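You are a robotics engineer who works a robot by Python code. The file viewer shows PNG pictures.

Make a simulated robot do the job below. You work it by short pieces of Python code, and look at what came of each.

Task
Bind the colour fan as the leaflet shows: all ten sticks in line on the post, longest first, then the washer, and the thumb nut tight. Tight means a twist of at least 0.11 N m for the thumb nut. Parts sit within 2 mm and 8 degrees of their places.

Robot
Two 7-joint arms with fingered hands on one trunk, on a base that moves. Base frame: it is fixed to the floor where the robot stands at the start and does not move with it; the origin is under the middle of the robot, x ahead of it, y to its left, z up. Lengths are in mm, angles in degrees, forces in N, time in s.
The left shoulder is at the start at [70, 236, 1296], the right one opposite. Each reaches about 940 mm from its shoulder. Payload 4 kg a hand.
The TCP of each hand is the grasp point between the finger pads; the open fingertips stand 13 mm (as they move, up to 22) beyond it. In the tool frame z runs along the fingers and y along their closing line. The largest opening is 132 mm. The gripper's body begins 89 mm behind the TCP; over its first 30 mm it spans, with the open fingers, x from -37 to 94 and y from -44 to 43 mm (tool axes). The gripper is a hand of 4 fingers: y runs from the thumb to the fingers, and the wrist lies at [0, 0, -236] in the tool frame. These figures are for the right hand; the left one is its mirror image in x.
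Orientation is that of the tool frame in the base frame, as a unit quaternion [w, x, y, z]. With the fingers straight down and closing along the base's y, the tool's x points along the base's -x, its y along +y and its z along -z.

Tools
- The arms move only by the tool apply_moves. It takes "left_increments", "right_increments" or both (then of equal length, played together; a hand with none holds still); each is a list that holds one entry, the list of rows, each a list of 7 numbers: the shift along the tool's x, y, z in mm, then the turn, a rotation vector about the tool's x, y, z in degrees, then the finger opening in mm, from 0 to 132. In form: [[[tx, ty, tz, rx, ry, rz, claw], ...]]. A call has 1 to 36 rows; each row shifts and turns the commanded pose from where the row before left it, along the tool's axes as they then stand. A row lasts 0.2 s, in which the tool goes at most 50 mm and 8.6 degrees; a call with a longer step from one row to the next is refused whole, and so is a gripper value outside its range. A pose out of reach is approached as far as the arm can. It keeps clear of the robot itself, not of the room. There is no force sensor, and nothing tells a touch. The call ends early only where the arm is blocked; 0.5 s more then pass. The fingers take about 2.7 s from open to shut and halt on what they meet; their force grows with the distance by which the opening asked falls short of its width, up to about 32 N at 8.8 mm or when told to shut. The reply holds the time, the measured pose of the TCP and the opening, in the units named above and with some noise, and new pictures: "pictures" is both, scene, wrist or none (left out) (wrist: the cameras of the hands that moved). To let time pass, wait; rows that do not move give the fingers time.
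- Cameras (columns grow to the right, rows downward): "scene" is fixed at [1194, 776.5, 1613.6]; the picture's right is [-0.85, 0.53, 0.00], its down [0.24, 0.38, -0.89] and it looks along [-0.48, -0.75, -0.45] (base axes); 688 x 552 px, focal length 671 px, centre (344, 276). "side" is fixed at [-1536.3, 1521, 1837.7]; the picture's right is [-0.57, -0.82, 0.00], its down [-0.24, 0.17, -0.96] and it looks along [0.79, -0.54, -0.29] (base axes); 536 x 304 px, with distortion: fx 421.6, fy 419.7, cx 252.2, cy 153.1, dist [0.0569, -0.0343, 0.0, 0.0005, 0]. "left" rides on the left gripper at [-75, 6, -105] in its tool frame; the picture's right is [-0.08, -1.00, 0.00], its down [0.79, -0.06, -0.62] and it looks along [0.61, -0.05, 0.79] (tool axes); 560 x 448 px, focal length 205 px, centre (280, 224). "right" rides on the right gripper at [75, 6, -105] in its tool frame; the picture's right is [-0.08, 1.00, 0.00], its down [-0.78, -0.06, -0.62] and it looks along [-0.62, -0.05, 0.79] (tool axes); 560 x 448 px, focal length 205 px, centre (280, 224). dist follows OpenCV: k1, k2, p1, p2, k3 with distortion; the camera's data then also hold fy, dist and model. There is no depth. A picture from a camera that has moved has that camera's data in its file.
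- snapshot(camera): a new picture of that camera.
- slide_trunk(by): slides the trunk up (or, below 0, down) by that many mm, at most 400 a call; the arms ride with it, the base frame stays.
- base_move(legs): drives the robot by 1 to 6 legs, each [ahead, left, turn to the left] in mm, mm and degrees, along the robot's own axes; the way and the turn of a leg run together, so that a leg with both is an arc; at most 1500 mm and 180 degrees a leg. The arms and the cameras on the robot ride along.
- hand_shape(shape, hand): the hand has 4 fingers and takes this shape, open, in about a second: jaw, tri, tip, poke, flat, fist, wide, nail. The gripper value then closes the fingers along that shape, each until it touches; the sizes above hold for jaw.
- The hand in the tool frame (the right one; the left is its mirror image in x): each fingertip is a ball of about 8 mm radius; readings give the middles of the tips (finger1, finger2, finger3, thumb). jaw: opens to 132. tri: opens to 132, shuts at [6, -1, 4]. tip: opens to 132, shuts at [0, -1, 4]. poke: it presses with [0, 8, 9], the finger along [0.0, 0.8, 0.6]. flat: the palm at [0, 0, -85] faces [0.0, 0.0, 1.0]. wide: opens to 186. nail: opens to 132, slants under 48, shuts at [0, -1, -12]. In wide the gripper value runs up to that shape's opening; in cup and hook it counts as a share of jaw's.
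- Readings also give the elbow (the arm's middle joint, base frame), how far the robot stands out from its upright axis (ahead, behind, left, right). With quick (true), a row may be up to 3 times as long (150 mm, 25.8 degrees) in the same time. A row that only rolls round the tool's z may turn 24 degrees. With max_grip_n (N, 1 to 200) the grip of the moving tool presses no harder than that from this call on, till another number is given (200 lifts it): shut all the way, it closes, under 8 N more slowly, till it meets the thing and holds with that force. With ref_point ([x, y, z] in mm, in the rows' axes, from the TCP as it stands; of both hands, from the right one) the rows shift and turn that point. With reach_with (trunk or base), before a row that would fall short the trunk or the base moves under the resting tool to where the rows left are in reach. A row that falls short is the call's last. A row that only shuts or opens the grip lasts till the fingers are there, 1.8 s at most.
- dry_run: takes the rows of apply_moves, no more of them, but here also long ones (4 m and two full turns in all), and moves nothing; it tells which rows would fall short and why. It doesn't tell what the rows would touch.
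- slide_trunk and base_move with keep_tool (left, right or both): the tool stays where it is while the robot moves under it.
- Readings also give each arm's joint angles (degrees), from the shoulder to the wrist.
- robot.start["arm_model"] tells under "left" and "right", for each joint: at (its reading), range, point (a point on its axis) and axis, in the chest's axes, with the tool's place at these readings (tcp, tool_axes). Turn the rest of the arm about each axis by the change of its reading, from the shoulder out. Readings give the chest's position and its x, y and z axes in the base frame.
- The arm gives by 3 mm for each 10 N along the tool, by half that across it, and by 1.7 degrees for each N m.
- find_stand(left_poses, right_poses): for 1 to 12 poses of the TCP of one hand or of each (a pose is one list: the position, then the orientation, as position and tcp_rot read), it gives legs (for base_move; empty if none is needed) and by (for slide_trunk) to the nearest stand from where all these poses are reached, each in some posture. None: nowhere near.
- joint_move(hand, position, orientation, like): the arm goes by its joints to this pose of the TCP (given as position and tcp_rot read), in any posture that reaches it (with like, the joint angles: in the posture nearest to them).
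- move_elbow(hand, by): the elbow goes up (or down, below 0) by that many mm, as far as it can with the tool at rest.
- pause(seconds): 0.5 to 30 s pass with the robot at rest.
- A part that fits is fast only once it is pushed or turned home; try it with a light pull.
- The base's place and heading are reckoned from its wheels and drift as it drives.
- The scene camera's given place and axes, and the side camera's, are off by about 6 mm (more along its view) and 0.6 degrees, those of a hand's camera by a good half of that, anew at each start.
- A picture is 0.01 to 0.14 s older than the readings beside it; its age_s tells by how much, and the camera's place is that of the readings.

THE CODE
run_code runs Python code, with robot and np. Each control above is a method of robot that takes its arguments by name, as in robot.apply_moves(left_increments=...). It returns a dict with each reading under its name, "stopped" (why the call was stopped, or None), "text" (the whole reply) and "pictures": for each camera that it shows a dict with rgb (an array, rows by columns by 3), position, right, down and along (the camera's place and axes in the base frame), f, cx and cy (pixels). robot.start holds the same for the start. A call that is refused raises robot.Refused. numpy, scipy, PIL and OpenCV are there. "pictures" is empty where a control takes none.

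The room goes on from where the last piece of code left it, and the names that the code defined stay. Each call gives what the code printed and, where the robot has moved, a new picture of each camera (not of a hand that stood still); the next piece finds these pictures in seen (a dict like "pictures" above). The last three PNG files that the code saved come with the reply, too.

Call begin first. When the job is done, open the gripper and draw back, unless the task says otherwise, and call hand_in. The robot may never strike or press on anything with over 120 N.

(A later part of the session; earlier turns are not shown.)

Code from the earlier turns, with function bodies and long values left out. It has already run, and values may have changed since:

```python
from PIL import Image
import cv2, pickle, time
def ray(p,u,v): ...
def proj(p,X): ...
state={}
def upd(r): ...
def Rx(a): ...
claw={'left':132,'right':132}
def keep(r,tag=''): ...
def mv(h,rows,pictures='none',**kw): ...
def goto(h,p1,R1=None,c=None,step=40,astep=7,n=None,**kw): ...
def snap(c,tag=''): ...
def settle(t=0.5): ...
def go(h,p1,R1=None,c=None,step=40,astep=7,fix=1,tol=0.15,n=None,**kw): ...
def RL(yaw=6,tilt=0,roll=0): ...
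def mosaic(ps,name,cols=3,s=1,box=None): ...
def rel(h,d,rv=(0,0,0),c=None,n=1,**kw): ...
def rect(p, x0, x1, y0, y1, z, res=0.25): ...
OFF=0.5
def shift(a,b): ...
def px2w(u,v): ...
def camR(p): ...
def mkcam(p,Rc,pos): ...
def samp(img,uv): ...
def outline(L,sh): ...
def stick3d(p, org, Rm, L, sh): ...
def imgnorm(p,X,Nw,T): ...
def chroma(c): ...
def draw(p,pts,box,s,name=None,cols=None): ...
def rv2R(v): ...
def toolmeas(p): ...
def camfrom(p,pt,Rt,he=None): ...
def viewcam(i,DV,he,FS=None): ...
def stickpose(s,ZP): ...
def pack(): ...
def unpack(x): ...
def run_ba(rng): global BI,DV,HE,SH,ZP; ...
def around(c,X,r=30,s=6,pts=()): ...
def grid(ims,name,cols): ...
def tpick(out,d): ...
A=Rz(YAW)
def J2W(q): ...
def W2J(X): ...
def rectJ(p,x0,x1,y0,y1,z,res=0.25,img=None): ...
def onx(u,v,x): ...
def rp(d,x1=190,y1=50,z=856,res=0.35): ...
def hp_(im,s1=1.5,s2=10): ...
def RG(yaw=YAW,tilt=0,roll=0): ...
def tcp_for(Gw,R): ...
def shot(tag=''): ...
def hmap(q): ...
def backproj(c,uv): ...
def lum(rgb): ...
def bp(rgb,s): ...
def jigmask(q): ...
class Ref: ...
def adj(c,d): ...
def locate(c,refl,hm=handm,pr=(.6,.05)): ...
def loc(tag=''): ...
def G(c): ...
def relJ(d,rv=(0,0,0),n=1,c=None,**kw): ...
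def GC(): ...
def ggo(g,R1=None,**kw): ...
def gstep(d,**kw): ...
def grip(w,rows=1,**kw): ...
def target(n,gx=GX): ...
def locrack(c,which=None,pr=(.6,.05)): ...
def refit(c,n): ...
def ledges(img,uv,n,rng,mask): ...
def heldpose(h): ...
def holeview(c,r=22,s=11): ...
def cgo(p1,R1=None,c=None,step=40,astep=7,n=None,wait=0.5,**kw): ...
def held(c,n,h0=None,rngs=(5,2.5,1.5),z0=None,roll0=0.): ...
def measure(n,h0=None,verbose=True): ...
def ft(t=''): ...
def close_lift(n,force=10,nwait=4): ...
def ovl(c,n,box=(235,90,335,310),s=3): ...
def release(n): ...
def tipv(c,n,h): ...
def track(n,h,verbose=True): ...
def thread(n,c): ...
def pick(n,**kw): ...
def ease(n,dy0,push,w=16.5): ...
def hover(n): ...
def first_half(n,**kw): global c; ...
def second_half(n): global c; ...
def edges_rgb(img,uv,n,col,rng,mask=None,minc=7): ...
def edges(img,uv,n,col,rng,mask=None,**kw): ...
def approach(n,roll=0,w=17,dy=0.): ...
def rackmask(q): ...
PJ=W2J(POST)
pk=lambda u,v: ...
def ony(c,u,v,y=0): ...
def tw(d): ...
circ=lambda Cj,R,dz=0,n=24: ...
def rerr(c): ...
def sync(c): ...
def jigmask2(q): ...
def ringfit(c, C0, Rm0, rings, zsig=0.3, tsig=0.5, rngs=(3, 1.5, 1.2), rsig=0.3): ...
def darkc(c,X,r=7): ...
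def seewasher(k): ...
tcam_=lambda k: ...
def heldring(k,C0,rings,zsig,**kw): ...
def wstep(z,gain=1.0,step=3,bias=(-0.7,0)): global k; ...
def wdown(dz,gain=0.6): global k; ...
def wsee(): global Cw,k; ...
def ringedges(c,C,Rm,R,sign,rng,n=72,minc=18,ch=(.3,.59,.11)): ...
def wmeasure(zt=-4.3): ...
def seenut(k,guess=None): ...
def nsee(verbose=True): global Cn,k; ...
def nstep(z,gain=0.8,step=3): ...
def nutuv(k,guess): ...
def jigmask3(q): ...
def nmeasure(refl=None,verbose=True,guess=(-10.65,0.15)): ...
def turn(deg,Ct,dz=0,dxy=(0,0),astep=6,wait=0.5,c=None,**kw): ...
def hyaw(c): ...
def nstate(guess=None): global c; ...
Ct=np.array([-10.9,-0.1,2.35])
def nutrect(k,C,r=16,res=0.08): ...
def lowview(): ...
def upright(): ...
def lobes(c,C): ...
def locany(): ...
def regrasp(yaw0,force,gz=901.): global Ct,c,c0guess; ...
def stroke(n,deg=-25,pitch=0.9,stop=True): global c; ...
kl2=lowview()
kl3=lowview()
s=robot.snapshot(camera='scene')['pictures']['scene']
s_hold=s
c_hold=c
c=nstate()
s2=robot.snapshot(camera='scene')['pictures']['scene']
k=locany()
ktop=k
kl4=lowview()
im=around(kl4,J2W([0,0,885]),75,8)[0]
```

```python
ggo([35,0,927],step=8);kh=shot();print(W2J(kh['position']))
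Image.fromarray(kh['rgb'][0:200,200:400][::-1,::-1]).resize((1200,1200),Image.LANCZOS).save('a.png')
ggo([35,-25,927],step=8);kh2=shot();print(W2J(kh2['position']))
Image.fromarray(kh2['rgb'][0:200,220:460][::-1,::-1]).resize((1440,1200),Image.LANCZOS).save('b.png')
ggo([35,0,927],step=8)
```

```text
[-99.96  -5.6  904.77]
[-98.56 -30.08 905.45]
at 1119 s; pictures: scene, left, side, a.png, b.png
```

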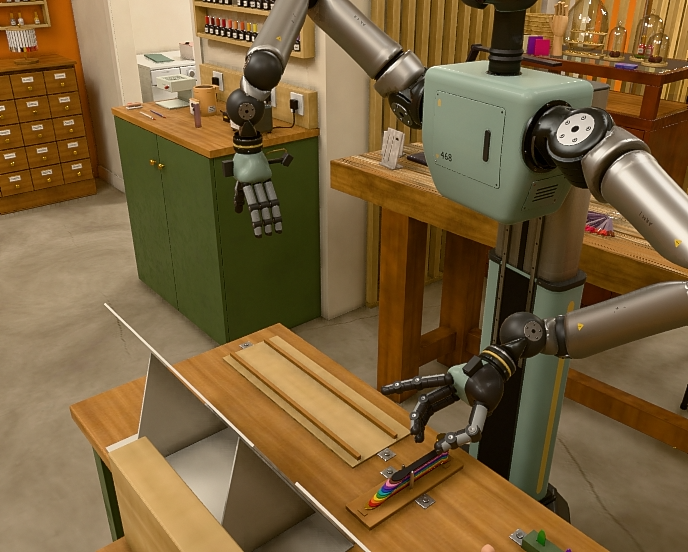

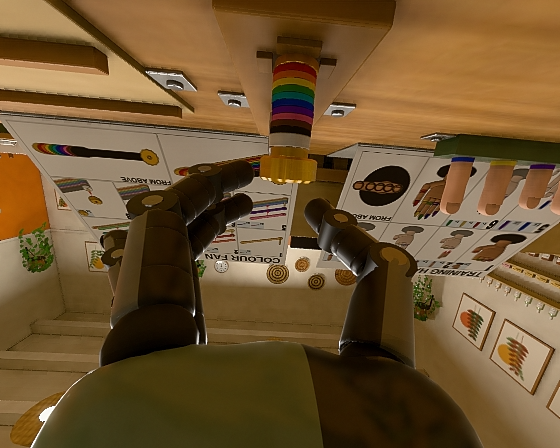

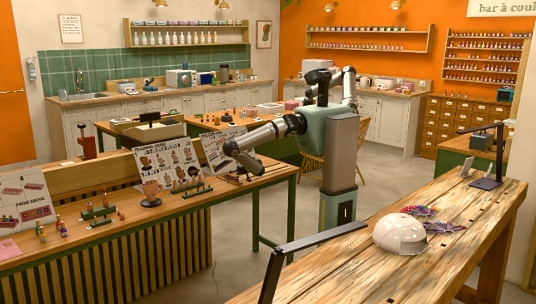

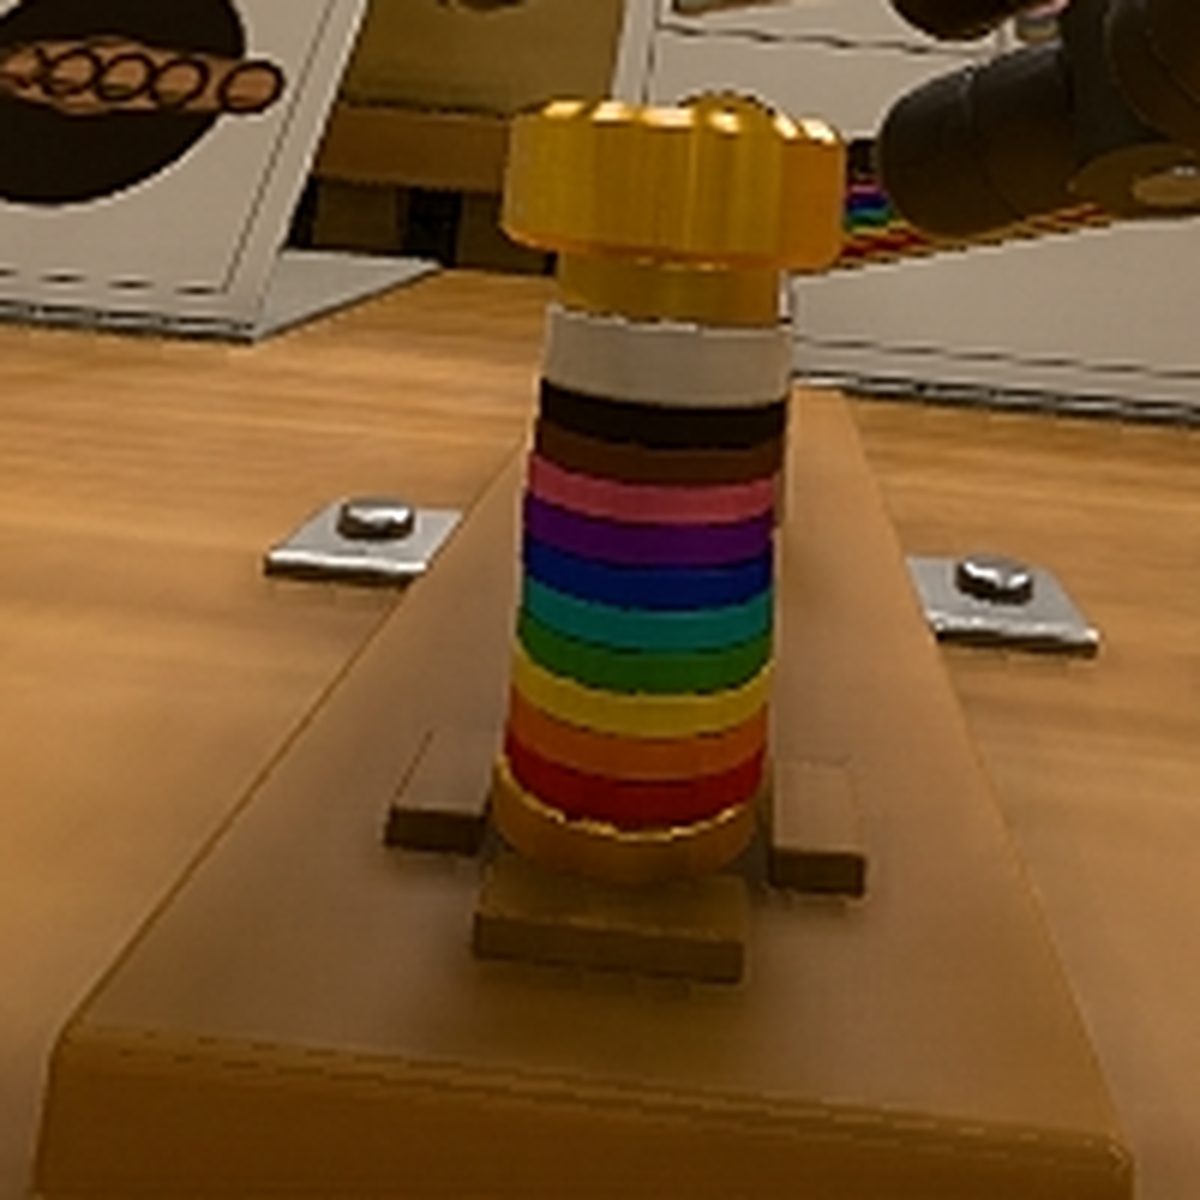

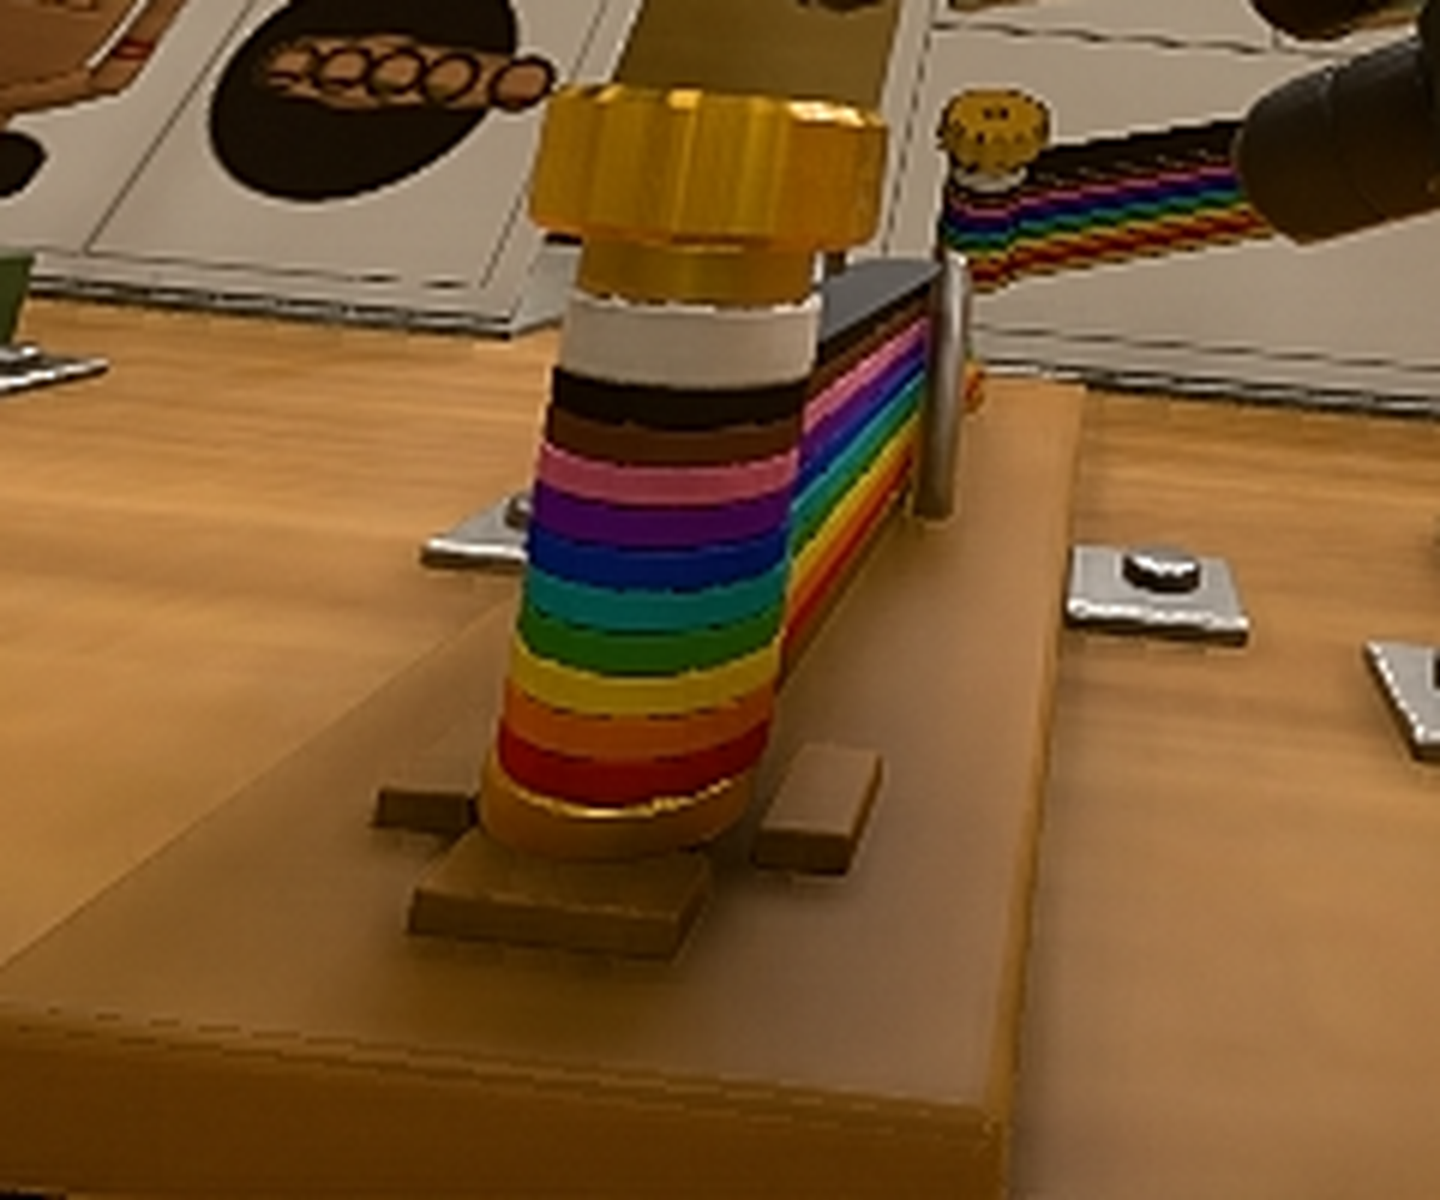

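```python
c_rel=c
grid([nutrect(c_hold,c_hold['C'],res=0.05),nutrect(c_rel,c_rel['C'],res=0.05)],'a.png',2)
print([ (n,globals()[n]) for n in ['ZT','TZ','ZTAB','GT','PJ','OFF'] if n in globals()])
print(c_hold.keys())
```

```text
[('ZT', -5.0), ('GT', array([ 0.  , -0.15,  4.05])), ('PJ', array([  0.1 ,  -0.2 , 900.24])), ('OFF', 0.5)]
dict_keys(['position', 'right', 'down', 'along', 'f', 'cx', 'cy', 'age_s', 'rgb', 'tcp', 'R', 'cam', 'tag', 'pt', 'Rt', 'd', 'ncc', 'C', 'uv', 'top', 'lob'])
at 1119 s; pictures: a.png
```

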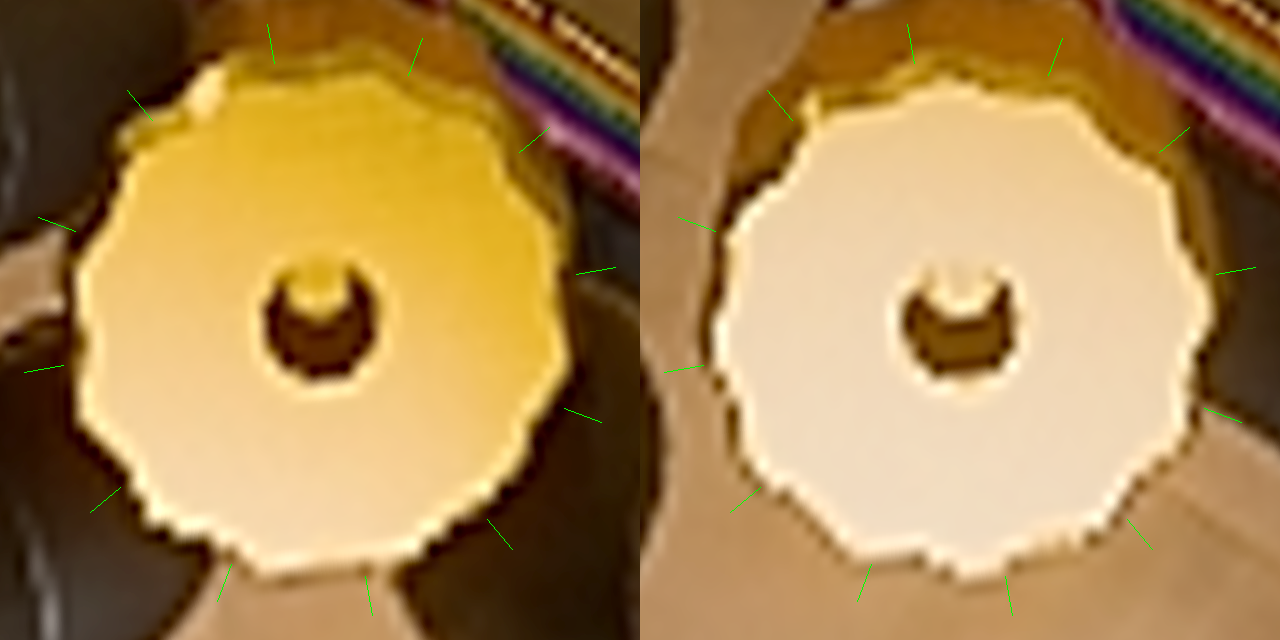

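```python
ggo([62,0,935],step=10)
upright()
r=upd(robot.hand_shape(shape='tip',hand='left'));claw['left']=132
grip(42,10,max_grip_n=8);ft('tip')
k=locany();sync(k)
ggo([-3,0,922],RG(),step=10);k=locany()
def nutJ(k,z):
    # nut top centre in J, given its height
    g=k['Rt'].T@(J2W([PJ[0]-1,PJ[1],z])-k['pt'])
    C,uv=nutuv(k,g);o,d=ray(k,*uv);oj=W2J(o);dj=d@A;q=oj+dj*(z-oj[2])/dj[2]
    k['C']=k['Rt'].T@(J2W(q)-k['pt']);k['uv']=uv;k['N']=q;k['lob']=lobes(k,k['C']);return q
print(G(k),nutJ(k,906.0),k['C'],k['lob'],nutJ(ktop,906.0),ktop['lob'])
draw(k,[],(200,110,380,310),5,'c.png')
grid([nutrect(k,k['C'],res=0.05),nutrect(ktop,ktop['C'],res=0.05)],'a.png',2)
```

```text
[89.8, 65.0, -93.4, 108.5, -83.7, 1.0, 50.8] [-0.14  0.15 -0.16] [ 1.39  1.73 -0.75]
tip 1131.6 42.6 [[-22.6, 98.3, -8.8], [-0.2, 28.8, 4.7], [22.6, 97.5, -8.0], [-0.3, -30.8, 4.6]]
[ -3.6   -1.23 920.79] [ -2.58   0.35 906.  ] [ 1.01 -2.67 18.71] (np.float64(7.016366644927185), np.float64(0.2876582480074761)) [ -2.51   0.62 906.  ] (np.float64(7.904792073003161), np.float64(0.33080576313673515))
at 1134 s; pictures: scene, left, side, c.png, a.png
```

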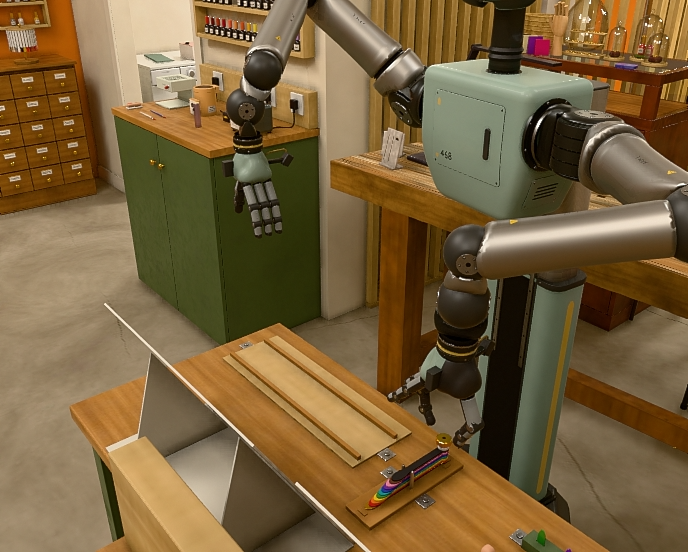

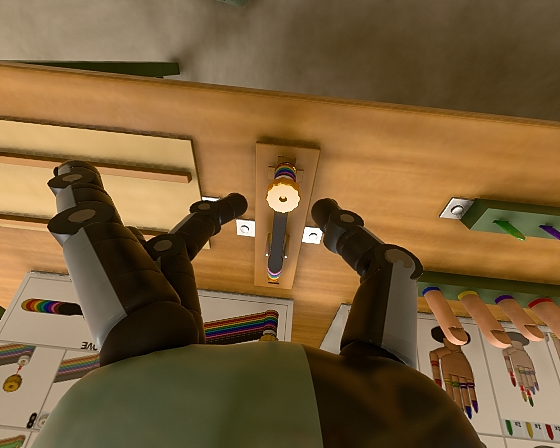

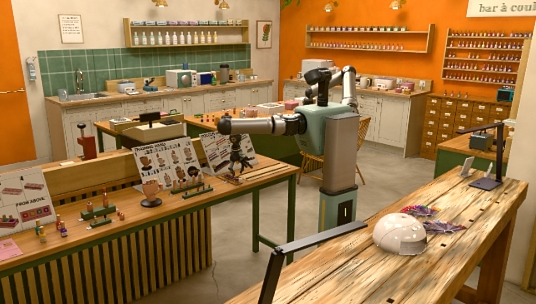

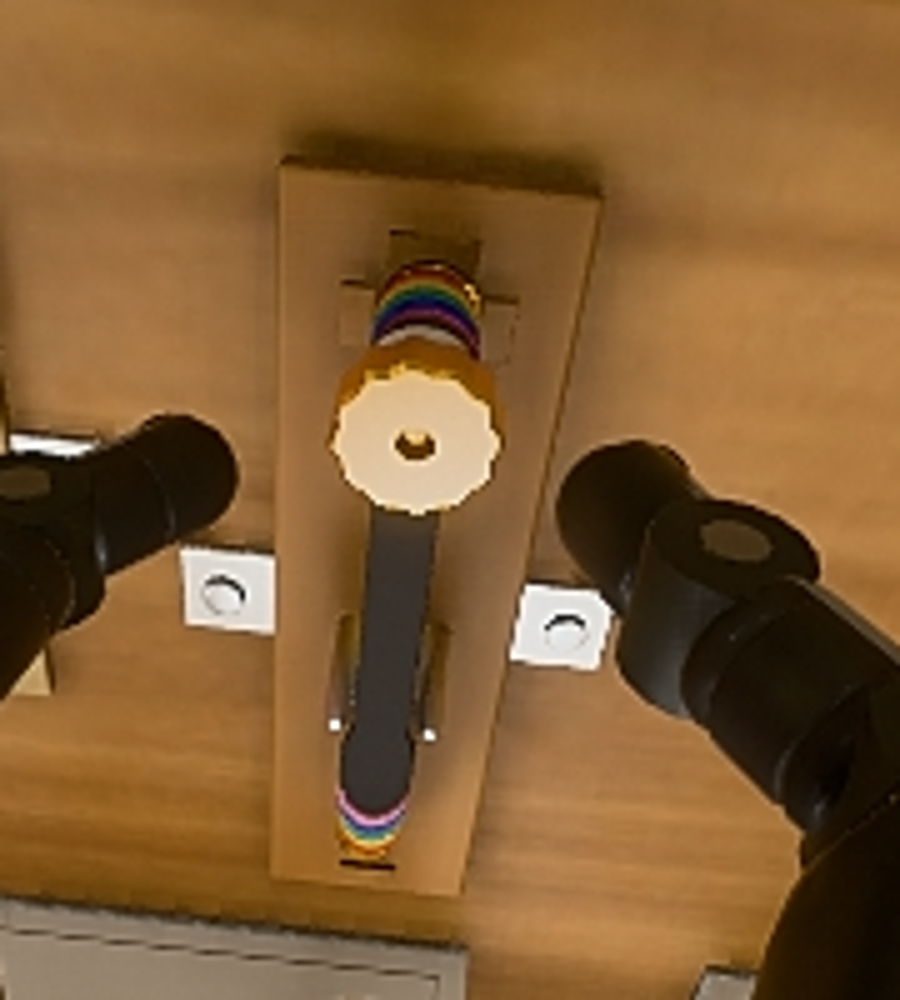

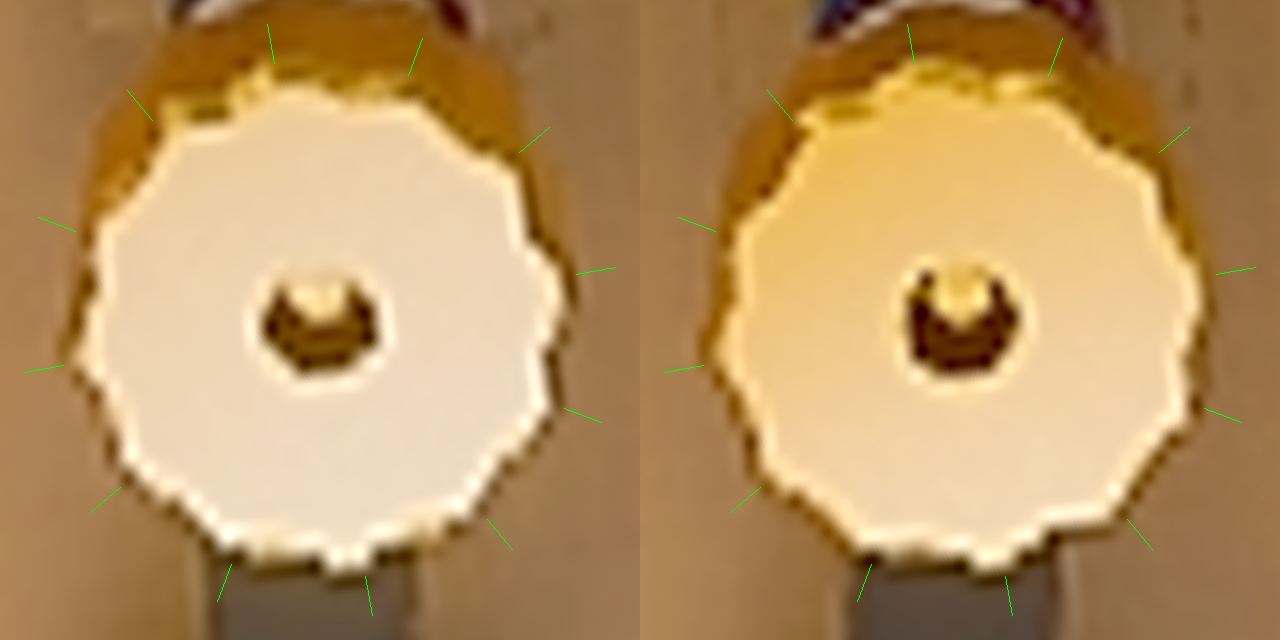

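```python
def centre(gT,n=3,tol=0.5,R=None):
    k=locany()
    for i in range(n):
        e=np.array(gT)-G(k)
        if i and np.linalg.norm(e[:2])<tol and abs(e[2])<0.8:break
        gstep(e*(1 if i==0 else 0.7),step=3);k=locany()
    return k
ggo([-2.5+GC()[0]-G(k)[0],0.5+GC()[1]-G(k)[1],908],step=4)
k=centre([-2.55,0.3,900.6])
print(G(k),nutJ(k,906.0),k['C'],k['lob'])
grip(32,1,max_grip_n=6)
mv('left',[[0,0,0,0,0,0,0]]*2,max_grip_n=6);settle(1.5);ft('gripped')
k=locany();print(G(k),nutJ(k,906.0),k['C'],k['lob'])
draw(k,[],(200,130,380,310),5,'c.png')
```

```text
[ -2.51   0.44 900.1 ] [ -2.72   0.05 906.  ] [-0.22  0.61 -1.81] (np.float64(8.216136241489536), np.float64(0.3412815994366628))
gripped 1142.3 21.8 [[-23.6, 79.5, 3.7], [-0.3, 16.8, 5.2], [22.5, 82.0, 1.9], [0.0, -20.6, 2.9]]
[ -2.48   0.31 899.88] [ -2.48   1.19 906.  ] [ 0.01 -0.65 -2.11] (np.float64(8.829115408046416), np.float64(0.30086570436731475))
at 1142 s; pictures: scene, left, side, c.png
```

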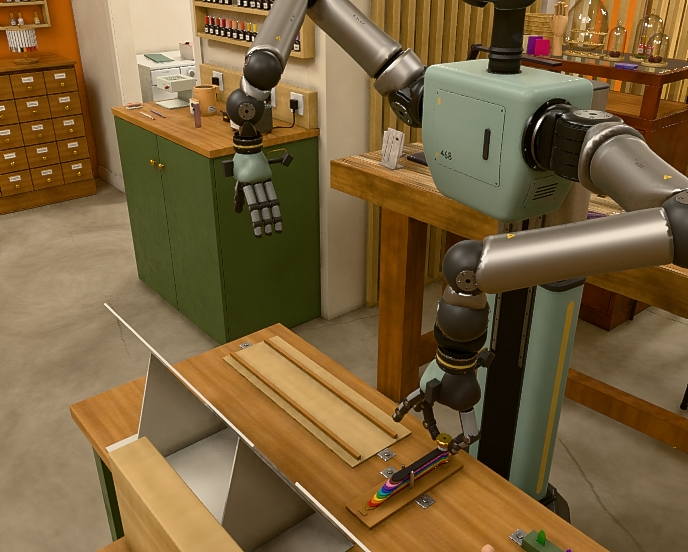

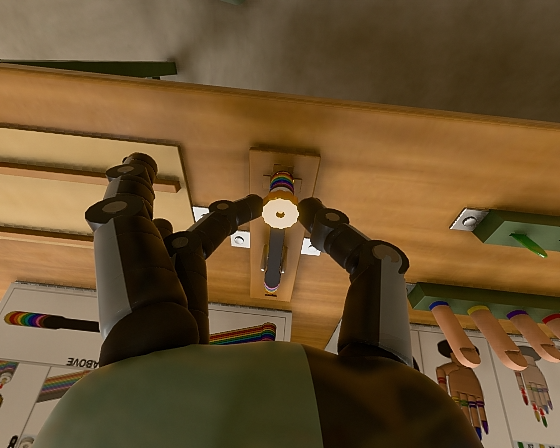

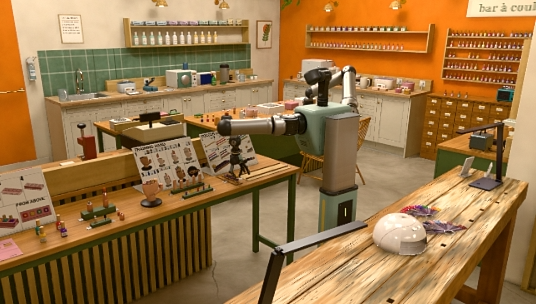

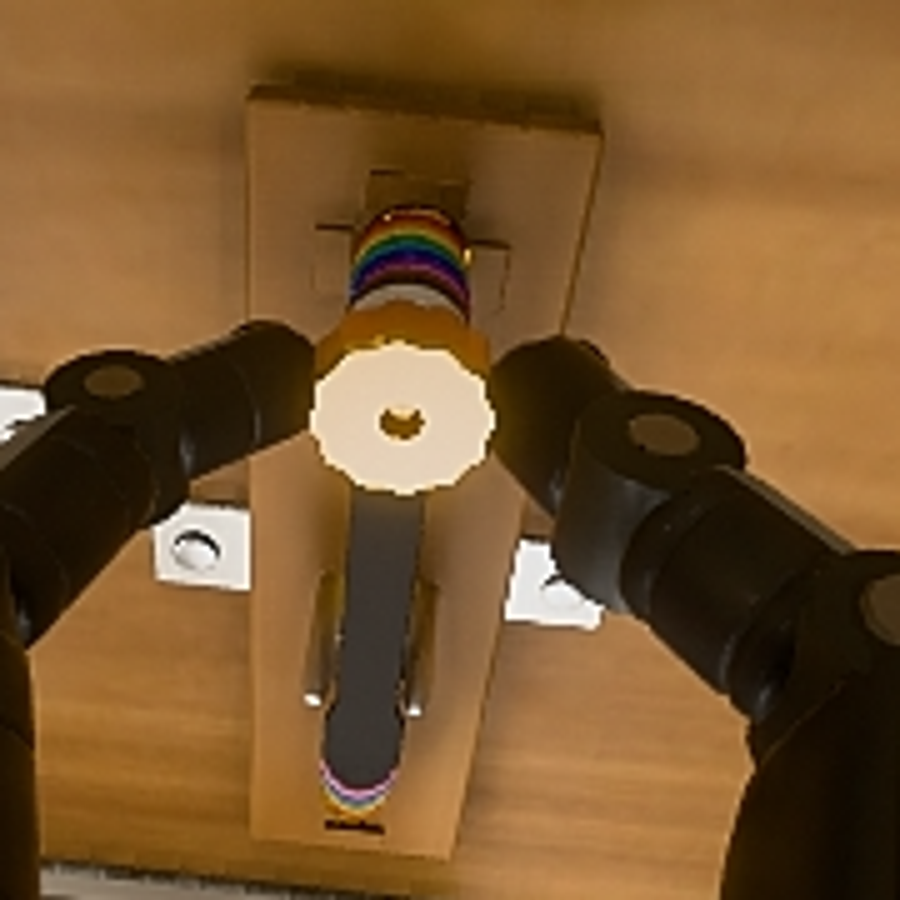

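```python
Ct=k['C'].copy()
def held(k):
    C,uv=nutuv(k,Ct);k['C']=C;k['uv']=uv;k['N']=W2J(k['pt']+k['Rt']@C);k['lob']=lobes(k,C)
    print('yaw %.2f err %.2f'%(hyaw(k),rerr(k)[2]),'N',k['N'],'C',C,'lobe %.1f'%k['lob'][0],'G-GC',G(k)-GC());return k
def rectJ(k,z,box=(-25,25,-22,22),res=0.1):
    xs=np.arange(box[0],box[1],res);ys=np.arange(box[2],box[3],res);X,Y=np.meshgrid(xs,ys,indexing='ij')
    P=np.stack([X,Y,np.full_like(X,z)],-1).reshape(-1,3);W=J2W([0,0,0])+P@A.T
    uv=proj(k,W).reshape(X.shape+(2,)).astype(np.float32)
    im=cv2.remap(k['rgb'],uv[...,0]-OFF,uv[...,1]-OFF,cv2.INTER_CUBIC);return im
def sc():return robot.snapshot(camera='scene')['pictures']['scene']['rgb']
ims=[rectJ(k,854)];ss=[sc()]
for i in range(3):
    e=np.array([0.7,-0.2])-held(k)['N'][:2]
    d=np.clip(e,-1.6,1.6)
    gstep([d[0],d[1],0],step=1);k=locany();ims.append(rectJ(k,854));ss.append(sc())
held(k)
grid(ims,'a.png',4)
Image.fromarray(np.hstack([x[430:535,345:465] for x in (ss[0],ss[-1])])).resize((1920,840),Image.LANCZOS).save('b.png')
```

```text
yaw 0.31 err 0.31 N [ -2.48   1.19 905.99] C [ 0.01 -0.64 -2.1 ] lobe 8.8 G-GC [ 0.39 -1.73 -1.2 ]
yaw 0.31 err 0.31 N [ -2.24  -0.7  906.18] C [-0.38 -0.52 -2.09] lobe 7.8 G-GC [-0.59 -2.1  -1.01]
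yaw 0.31 err 0.31 N [ -1.02  -0.23 906.37] C [-0.18 -0.57 -2.1 ] lobe 9.3 G-GC [-1.18 -2.18 -0.82]
yaw 0.31 err 0.31 N [  1.35   0.19 906.92] C [-0.05 -0.63 -2.1 ] lobe 9.9 G-GC [-0.53 -1.84 -0.27]
at 1146 s; pictures: scene, left, side, a.png, b.png
```

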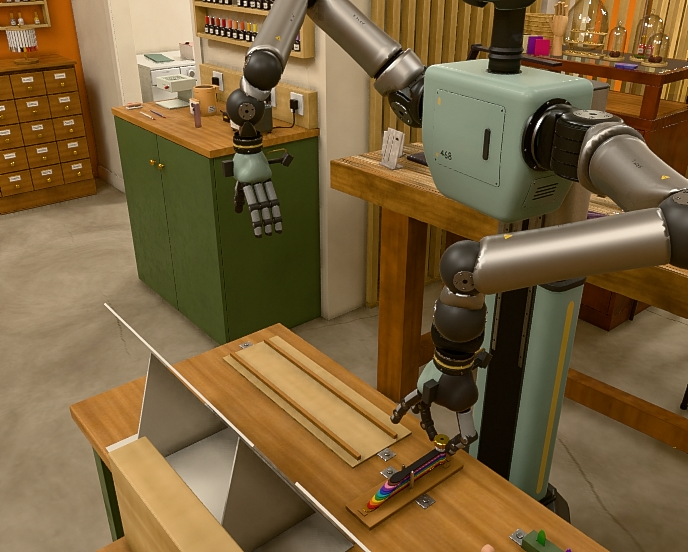

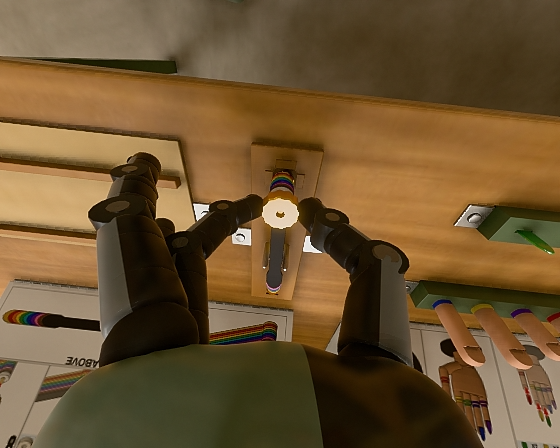

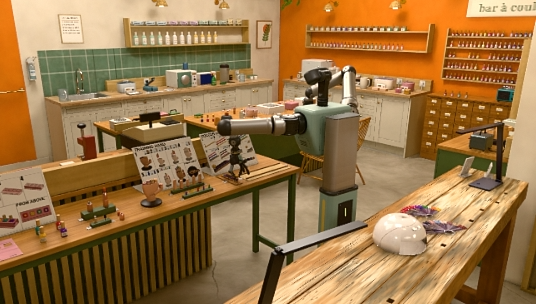

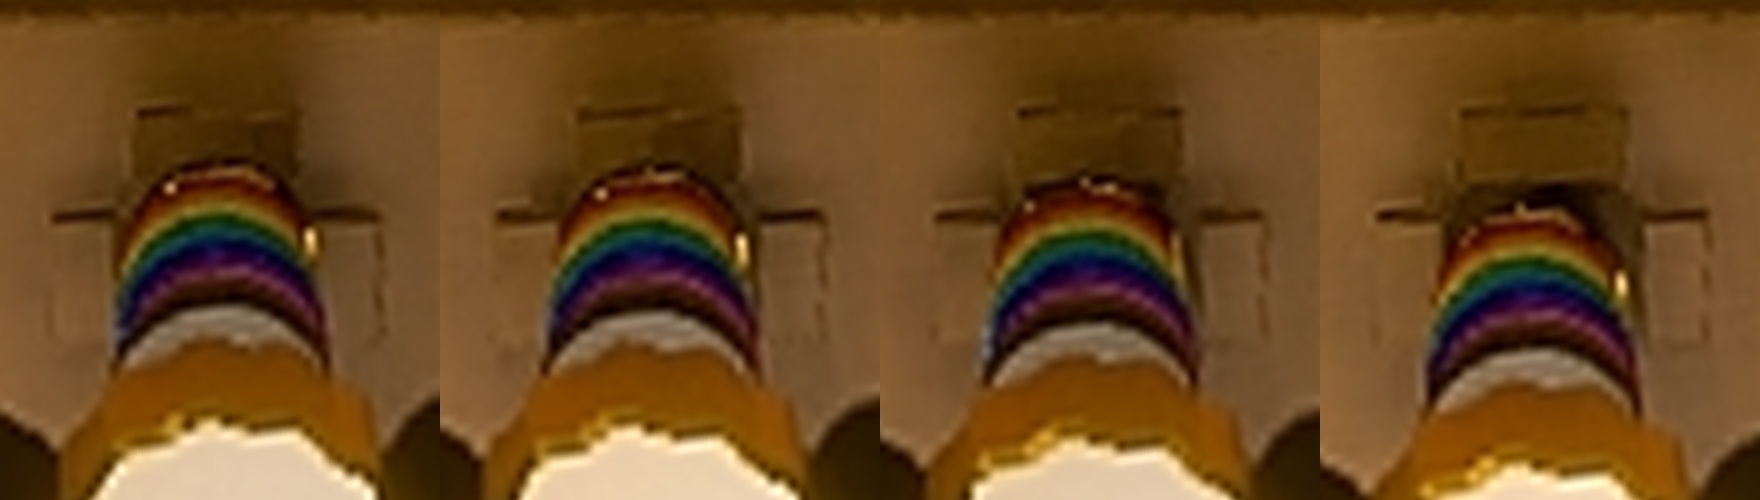

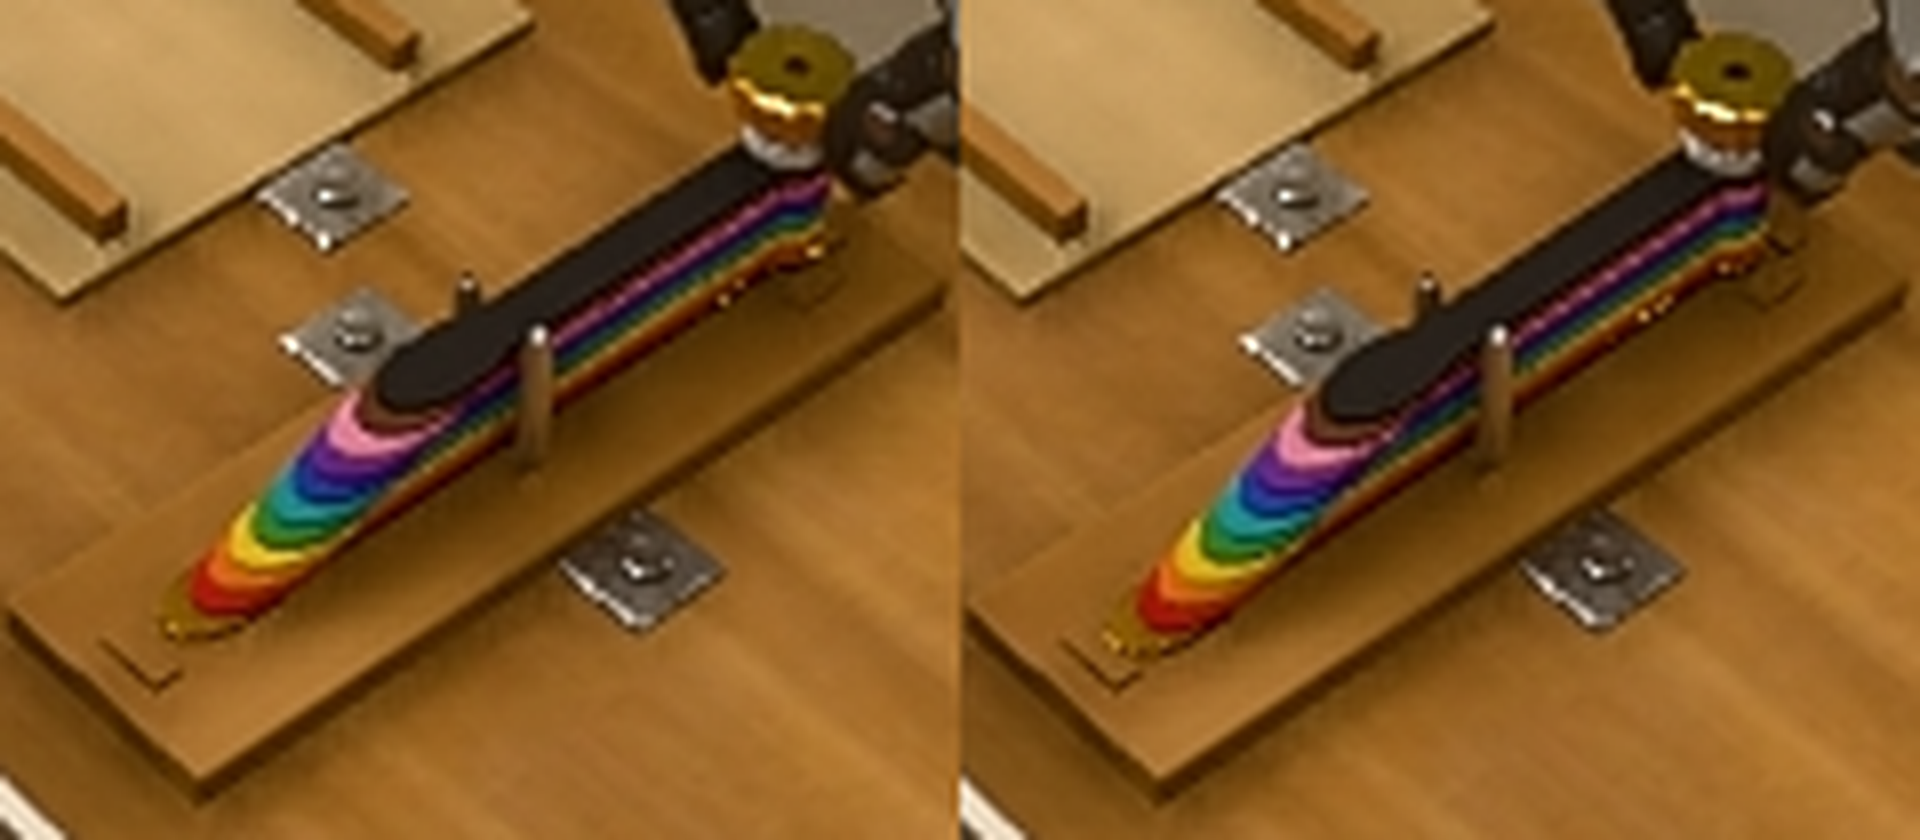

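```python
ims=[rectJ(k,854)]
for i in range(3):
    e=np.array([0.3,0.0,903.0])-k['N']
    d=np.clip(e*np.array([0.6,0.6,1]),-1.7,1.7)
    gstep(d,step=1);k=held(locany());ims.append(rectJ(k,854))
ss.append(sc())
grid(ims,'a.png',4)
Image.fromarray(np.hstack([x[430:535,345:465] for x in (ss[-2],ss[-1])])).resize((1920,840),Image.LANCZOS).save('b.png')
```

```text
yaw 0.32 err 0.32 N [  1.11   0.1  905.88] C [ 0.52 -0.84 -2.11] lobe 10.3 G-GC [-0.71 -2.04  0.39]
yaw 0.31 err 0.31 N [  1.67  -0.33 904.86] C [ 1.03 -0.74 -2.14] lobe 9.7 G-GC [-0.17 -2.31  1.04]
yaw 0.31 err 0.31 N [  2.46   0.45 903.31] C [ 2.33 -1.05 -2.12] lobe 11.2 G-GC [ 0.14 -2.06  1.23]
at 1149 s; pictures: scene, left, side, a.png, b.png
```

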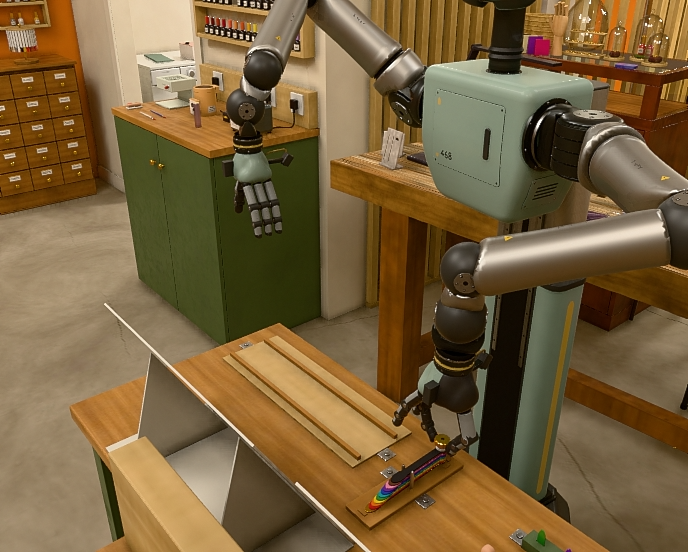

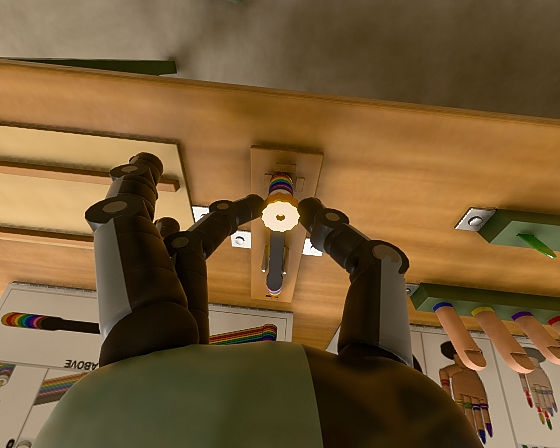

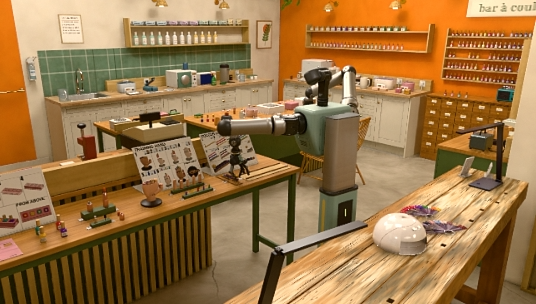

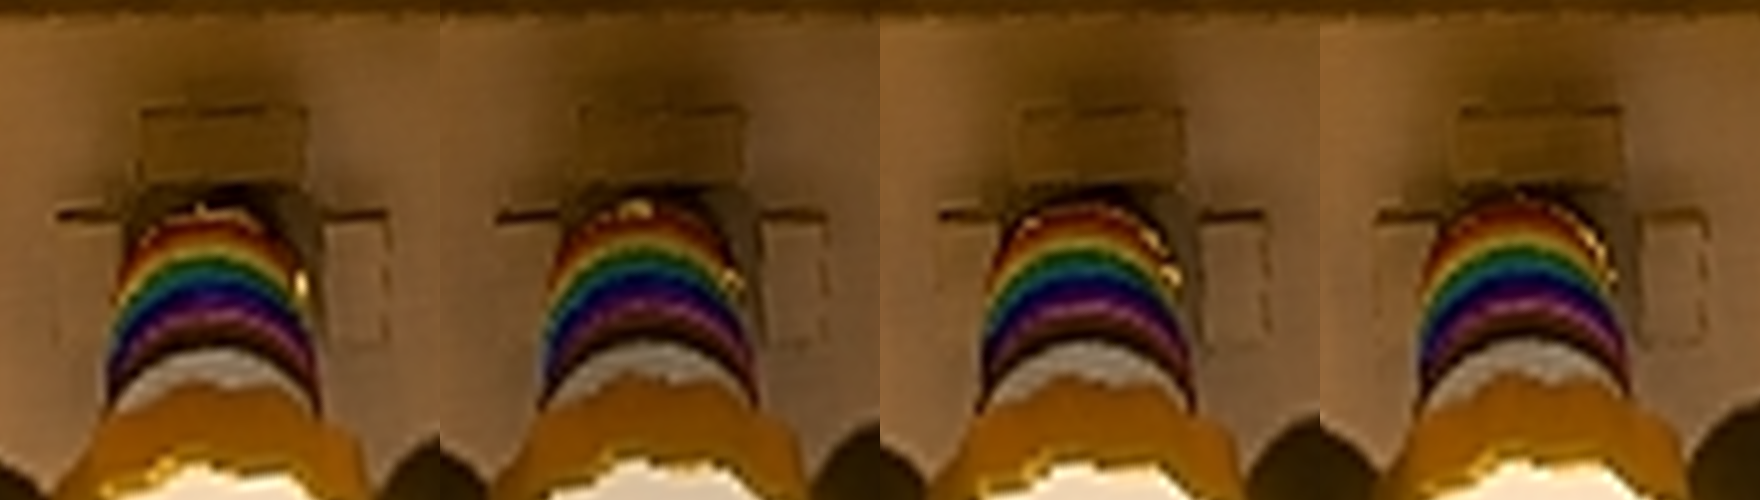

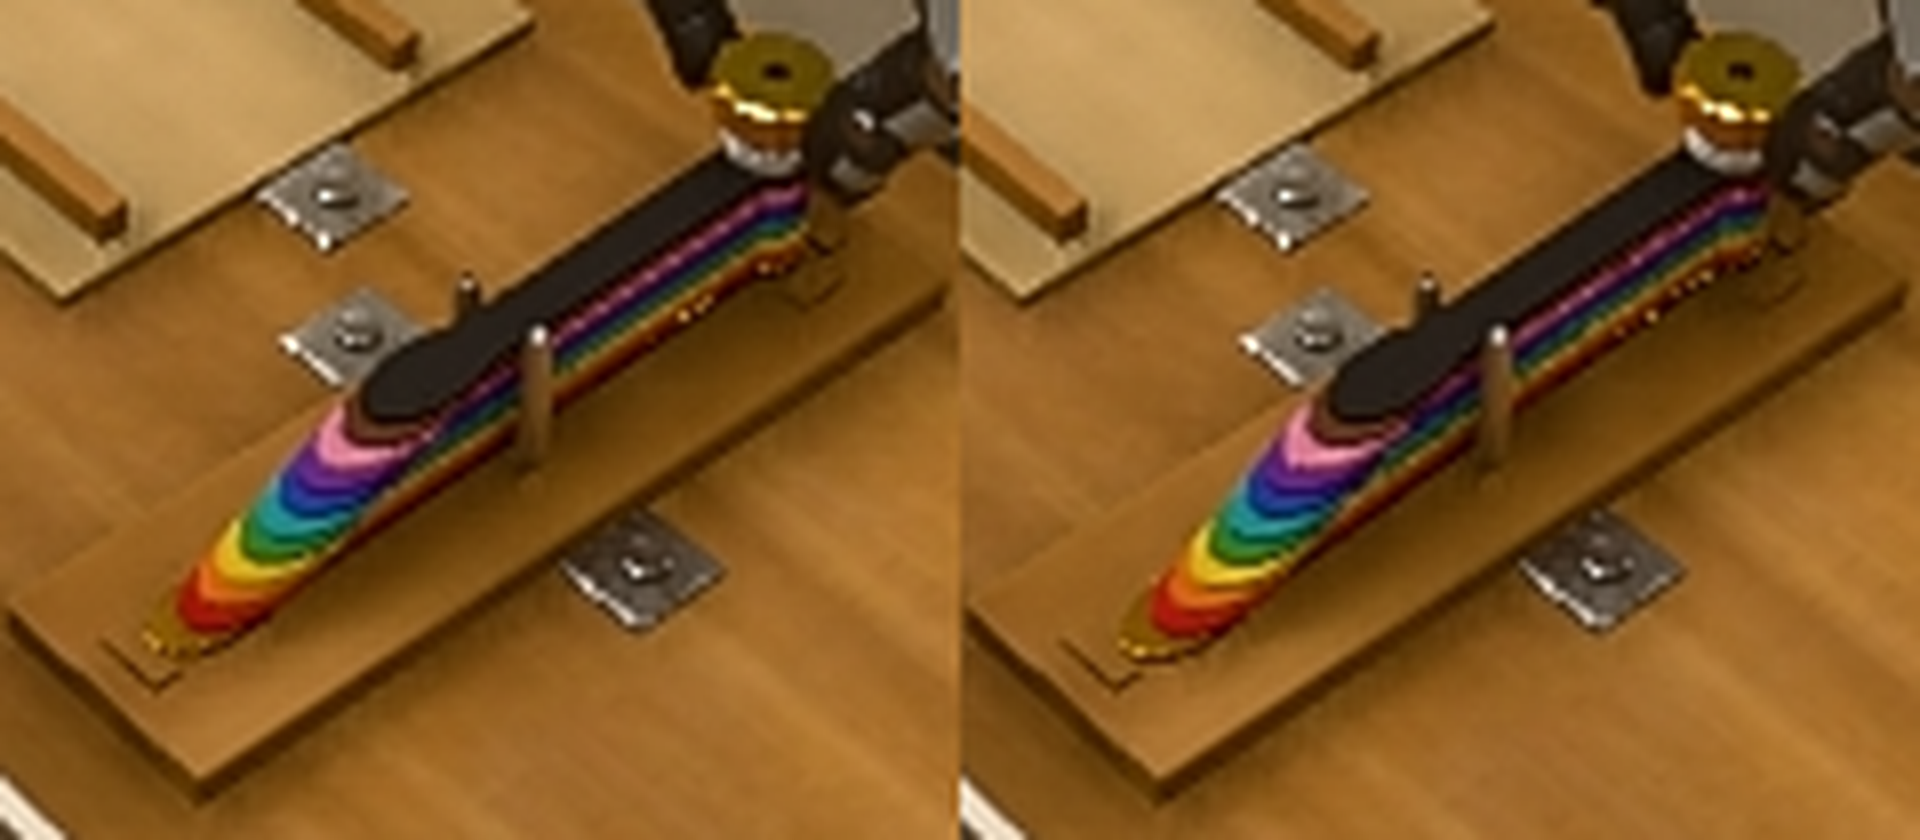

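```python
ims=[rectJ(k,854)]
gstep([0,0,2.0],step=1);k=held(locany());ims.append(rectJ(k,854))
gstep([0,1.3,0],step=1);k=held(locany());ims.append(rectJ(k,854))
ft('')
grid([cv2.resize(i,None,fx=1.4,fy=1.4) for i in ims],'a.png',3)
draw(k,[],(220,130,360,310),6,'c.png')
```

```text
yaw 0.33 err 0.33 N [  1.65   0.55 903.52] C [ 1.91 -0.9  -2.11] lobe 12.2 G-GC [-0.24 -1.8  -0.56]
yaw 0.32 err 0.32 N [  1.43   1.51 903.6 ] C [ 1.58 -0.98 -2.11] lobe 11.9 G-GC [-0.14 -2.22 -0.48]
 1151.6 22.0 [[-23.6, 78.6, 3.7], [-0.3, 16.8, 5.2], [22.8, 77.9, 3.3], [0.0, -20.6, 2.9]]
at 1152 s; pictures: scene, side, a.png, c.png
```

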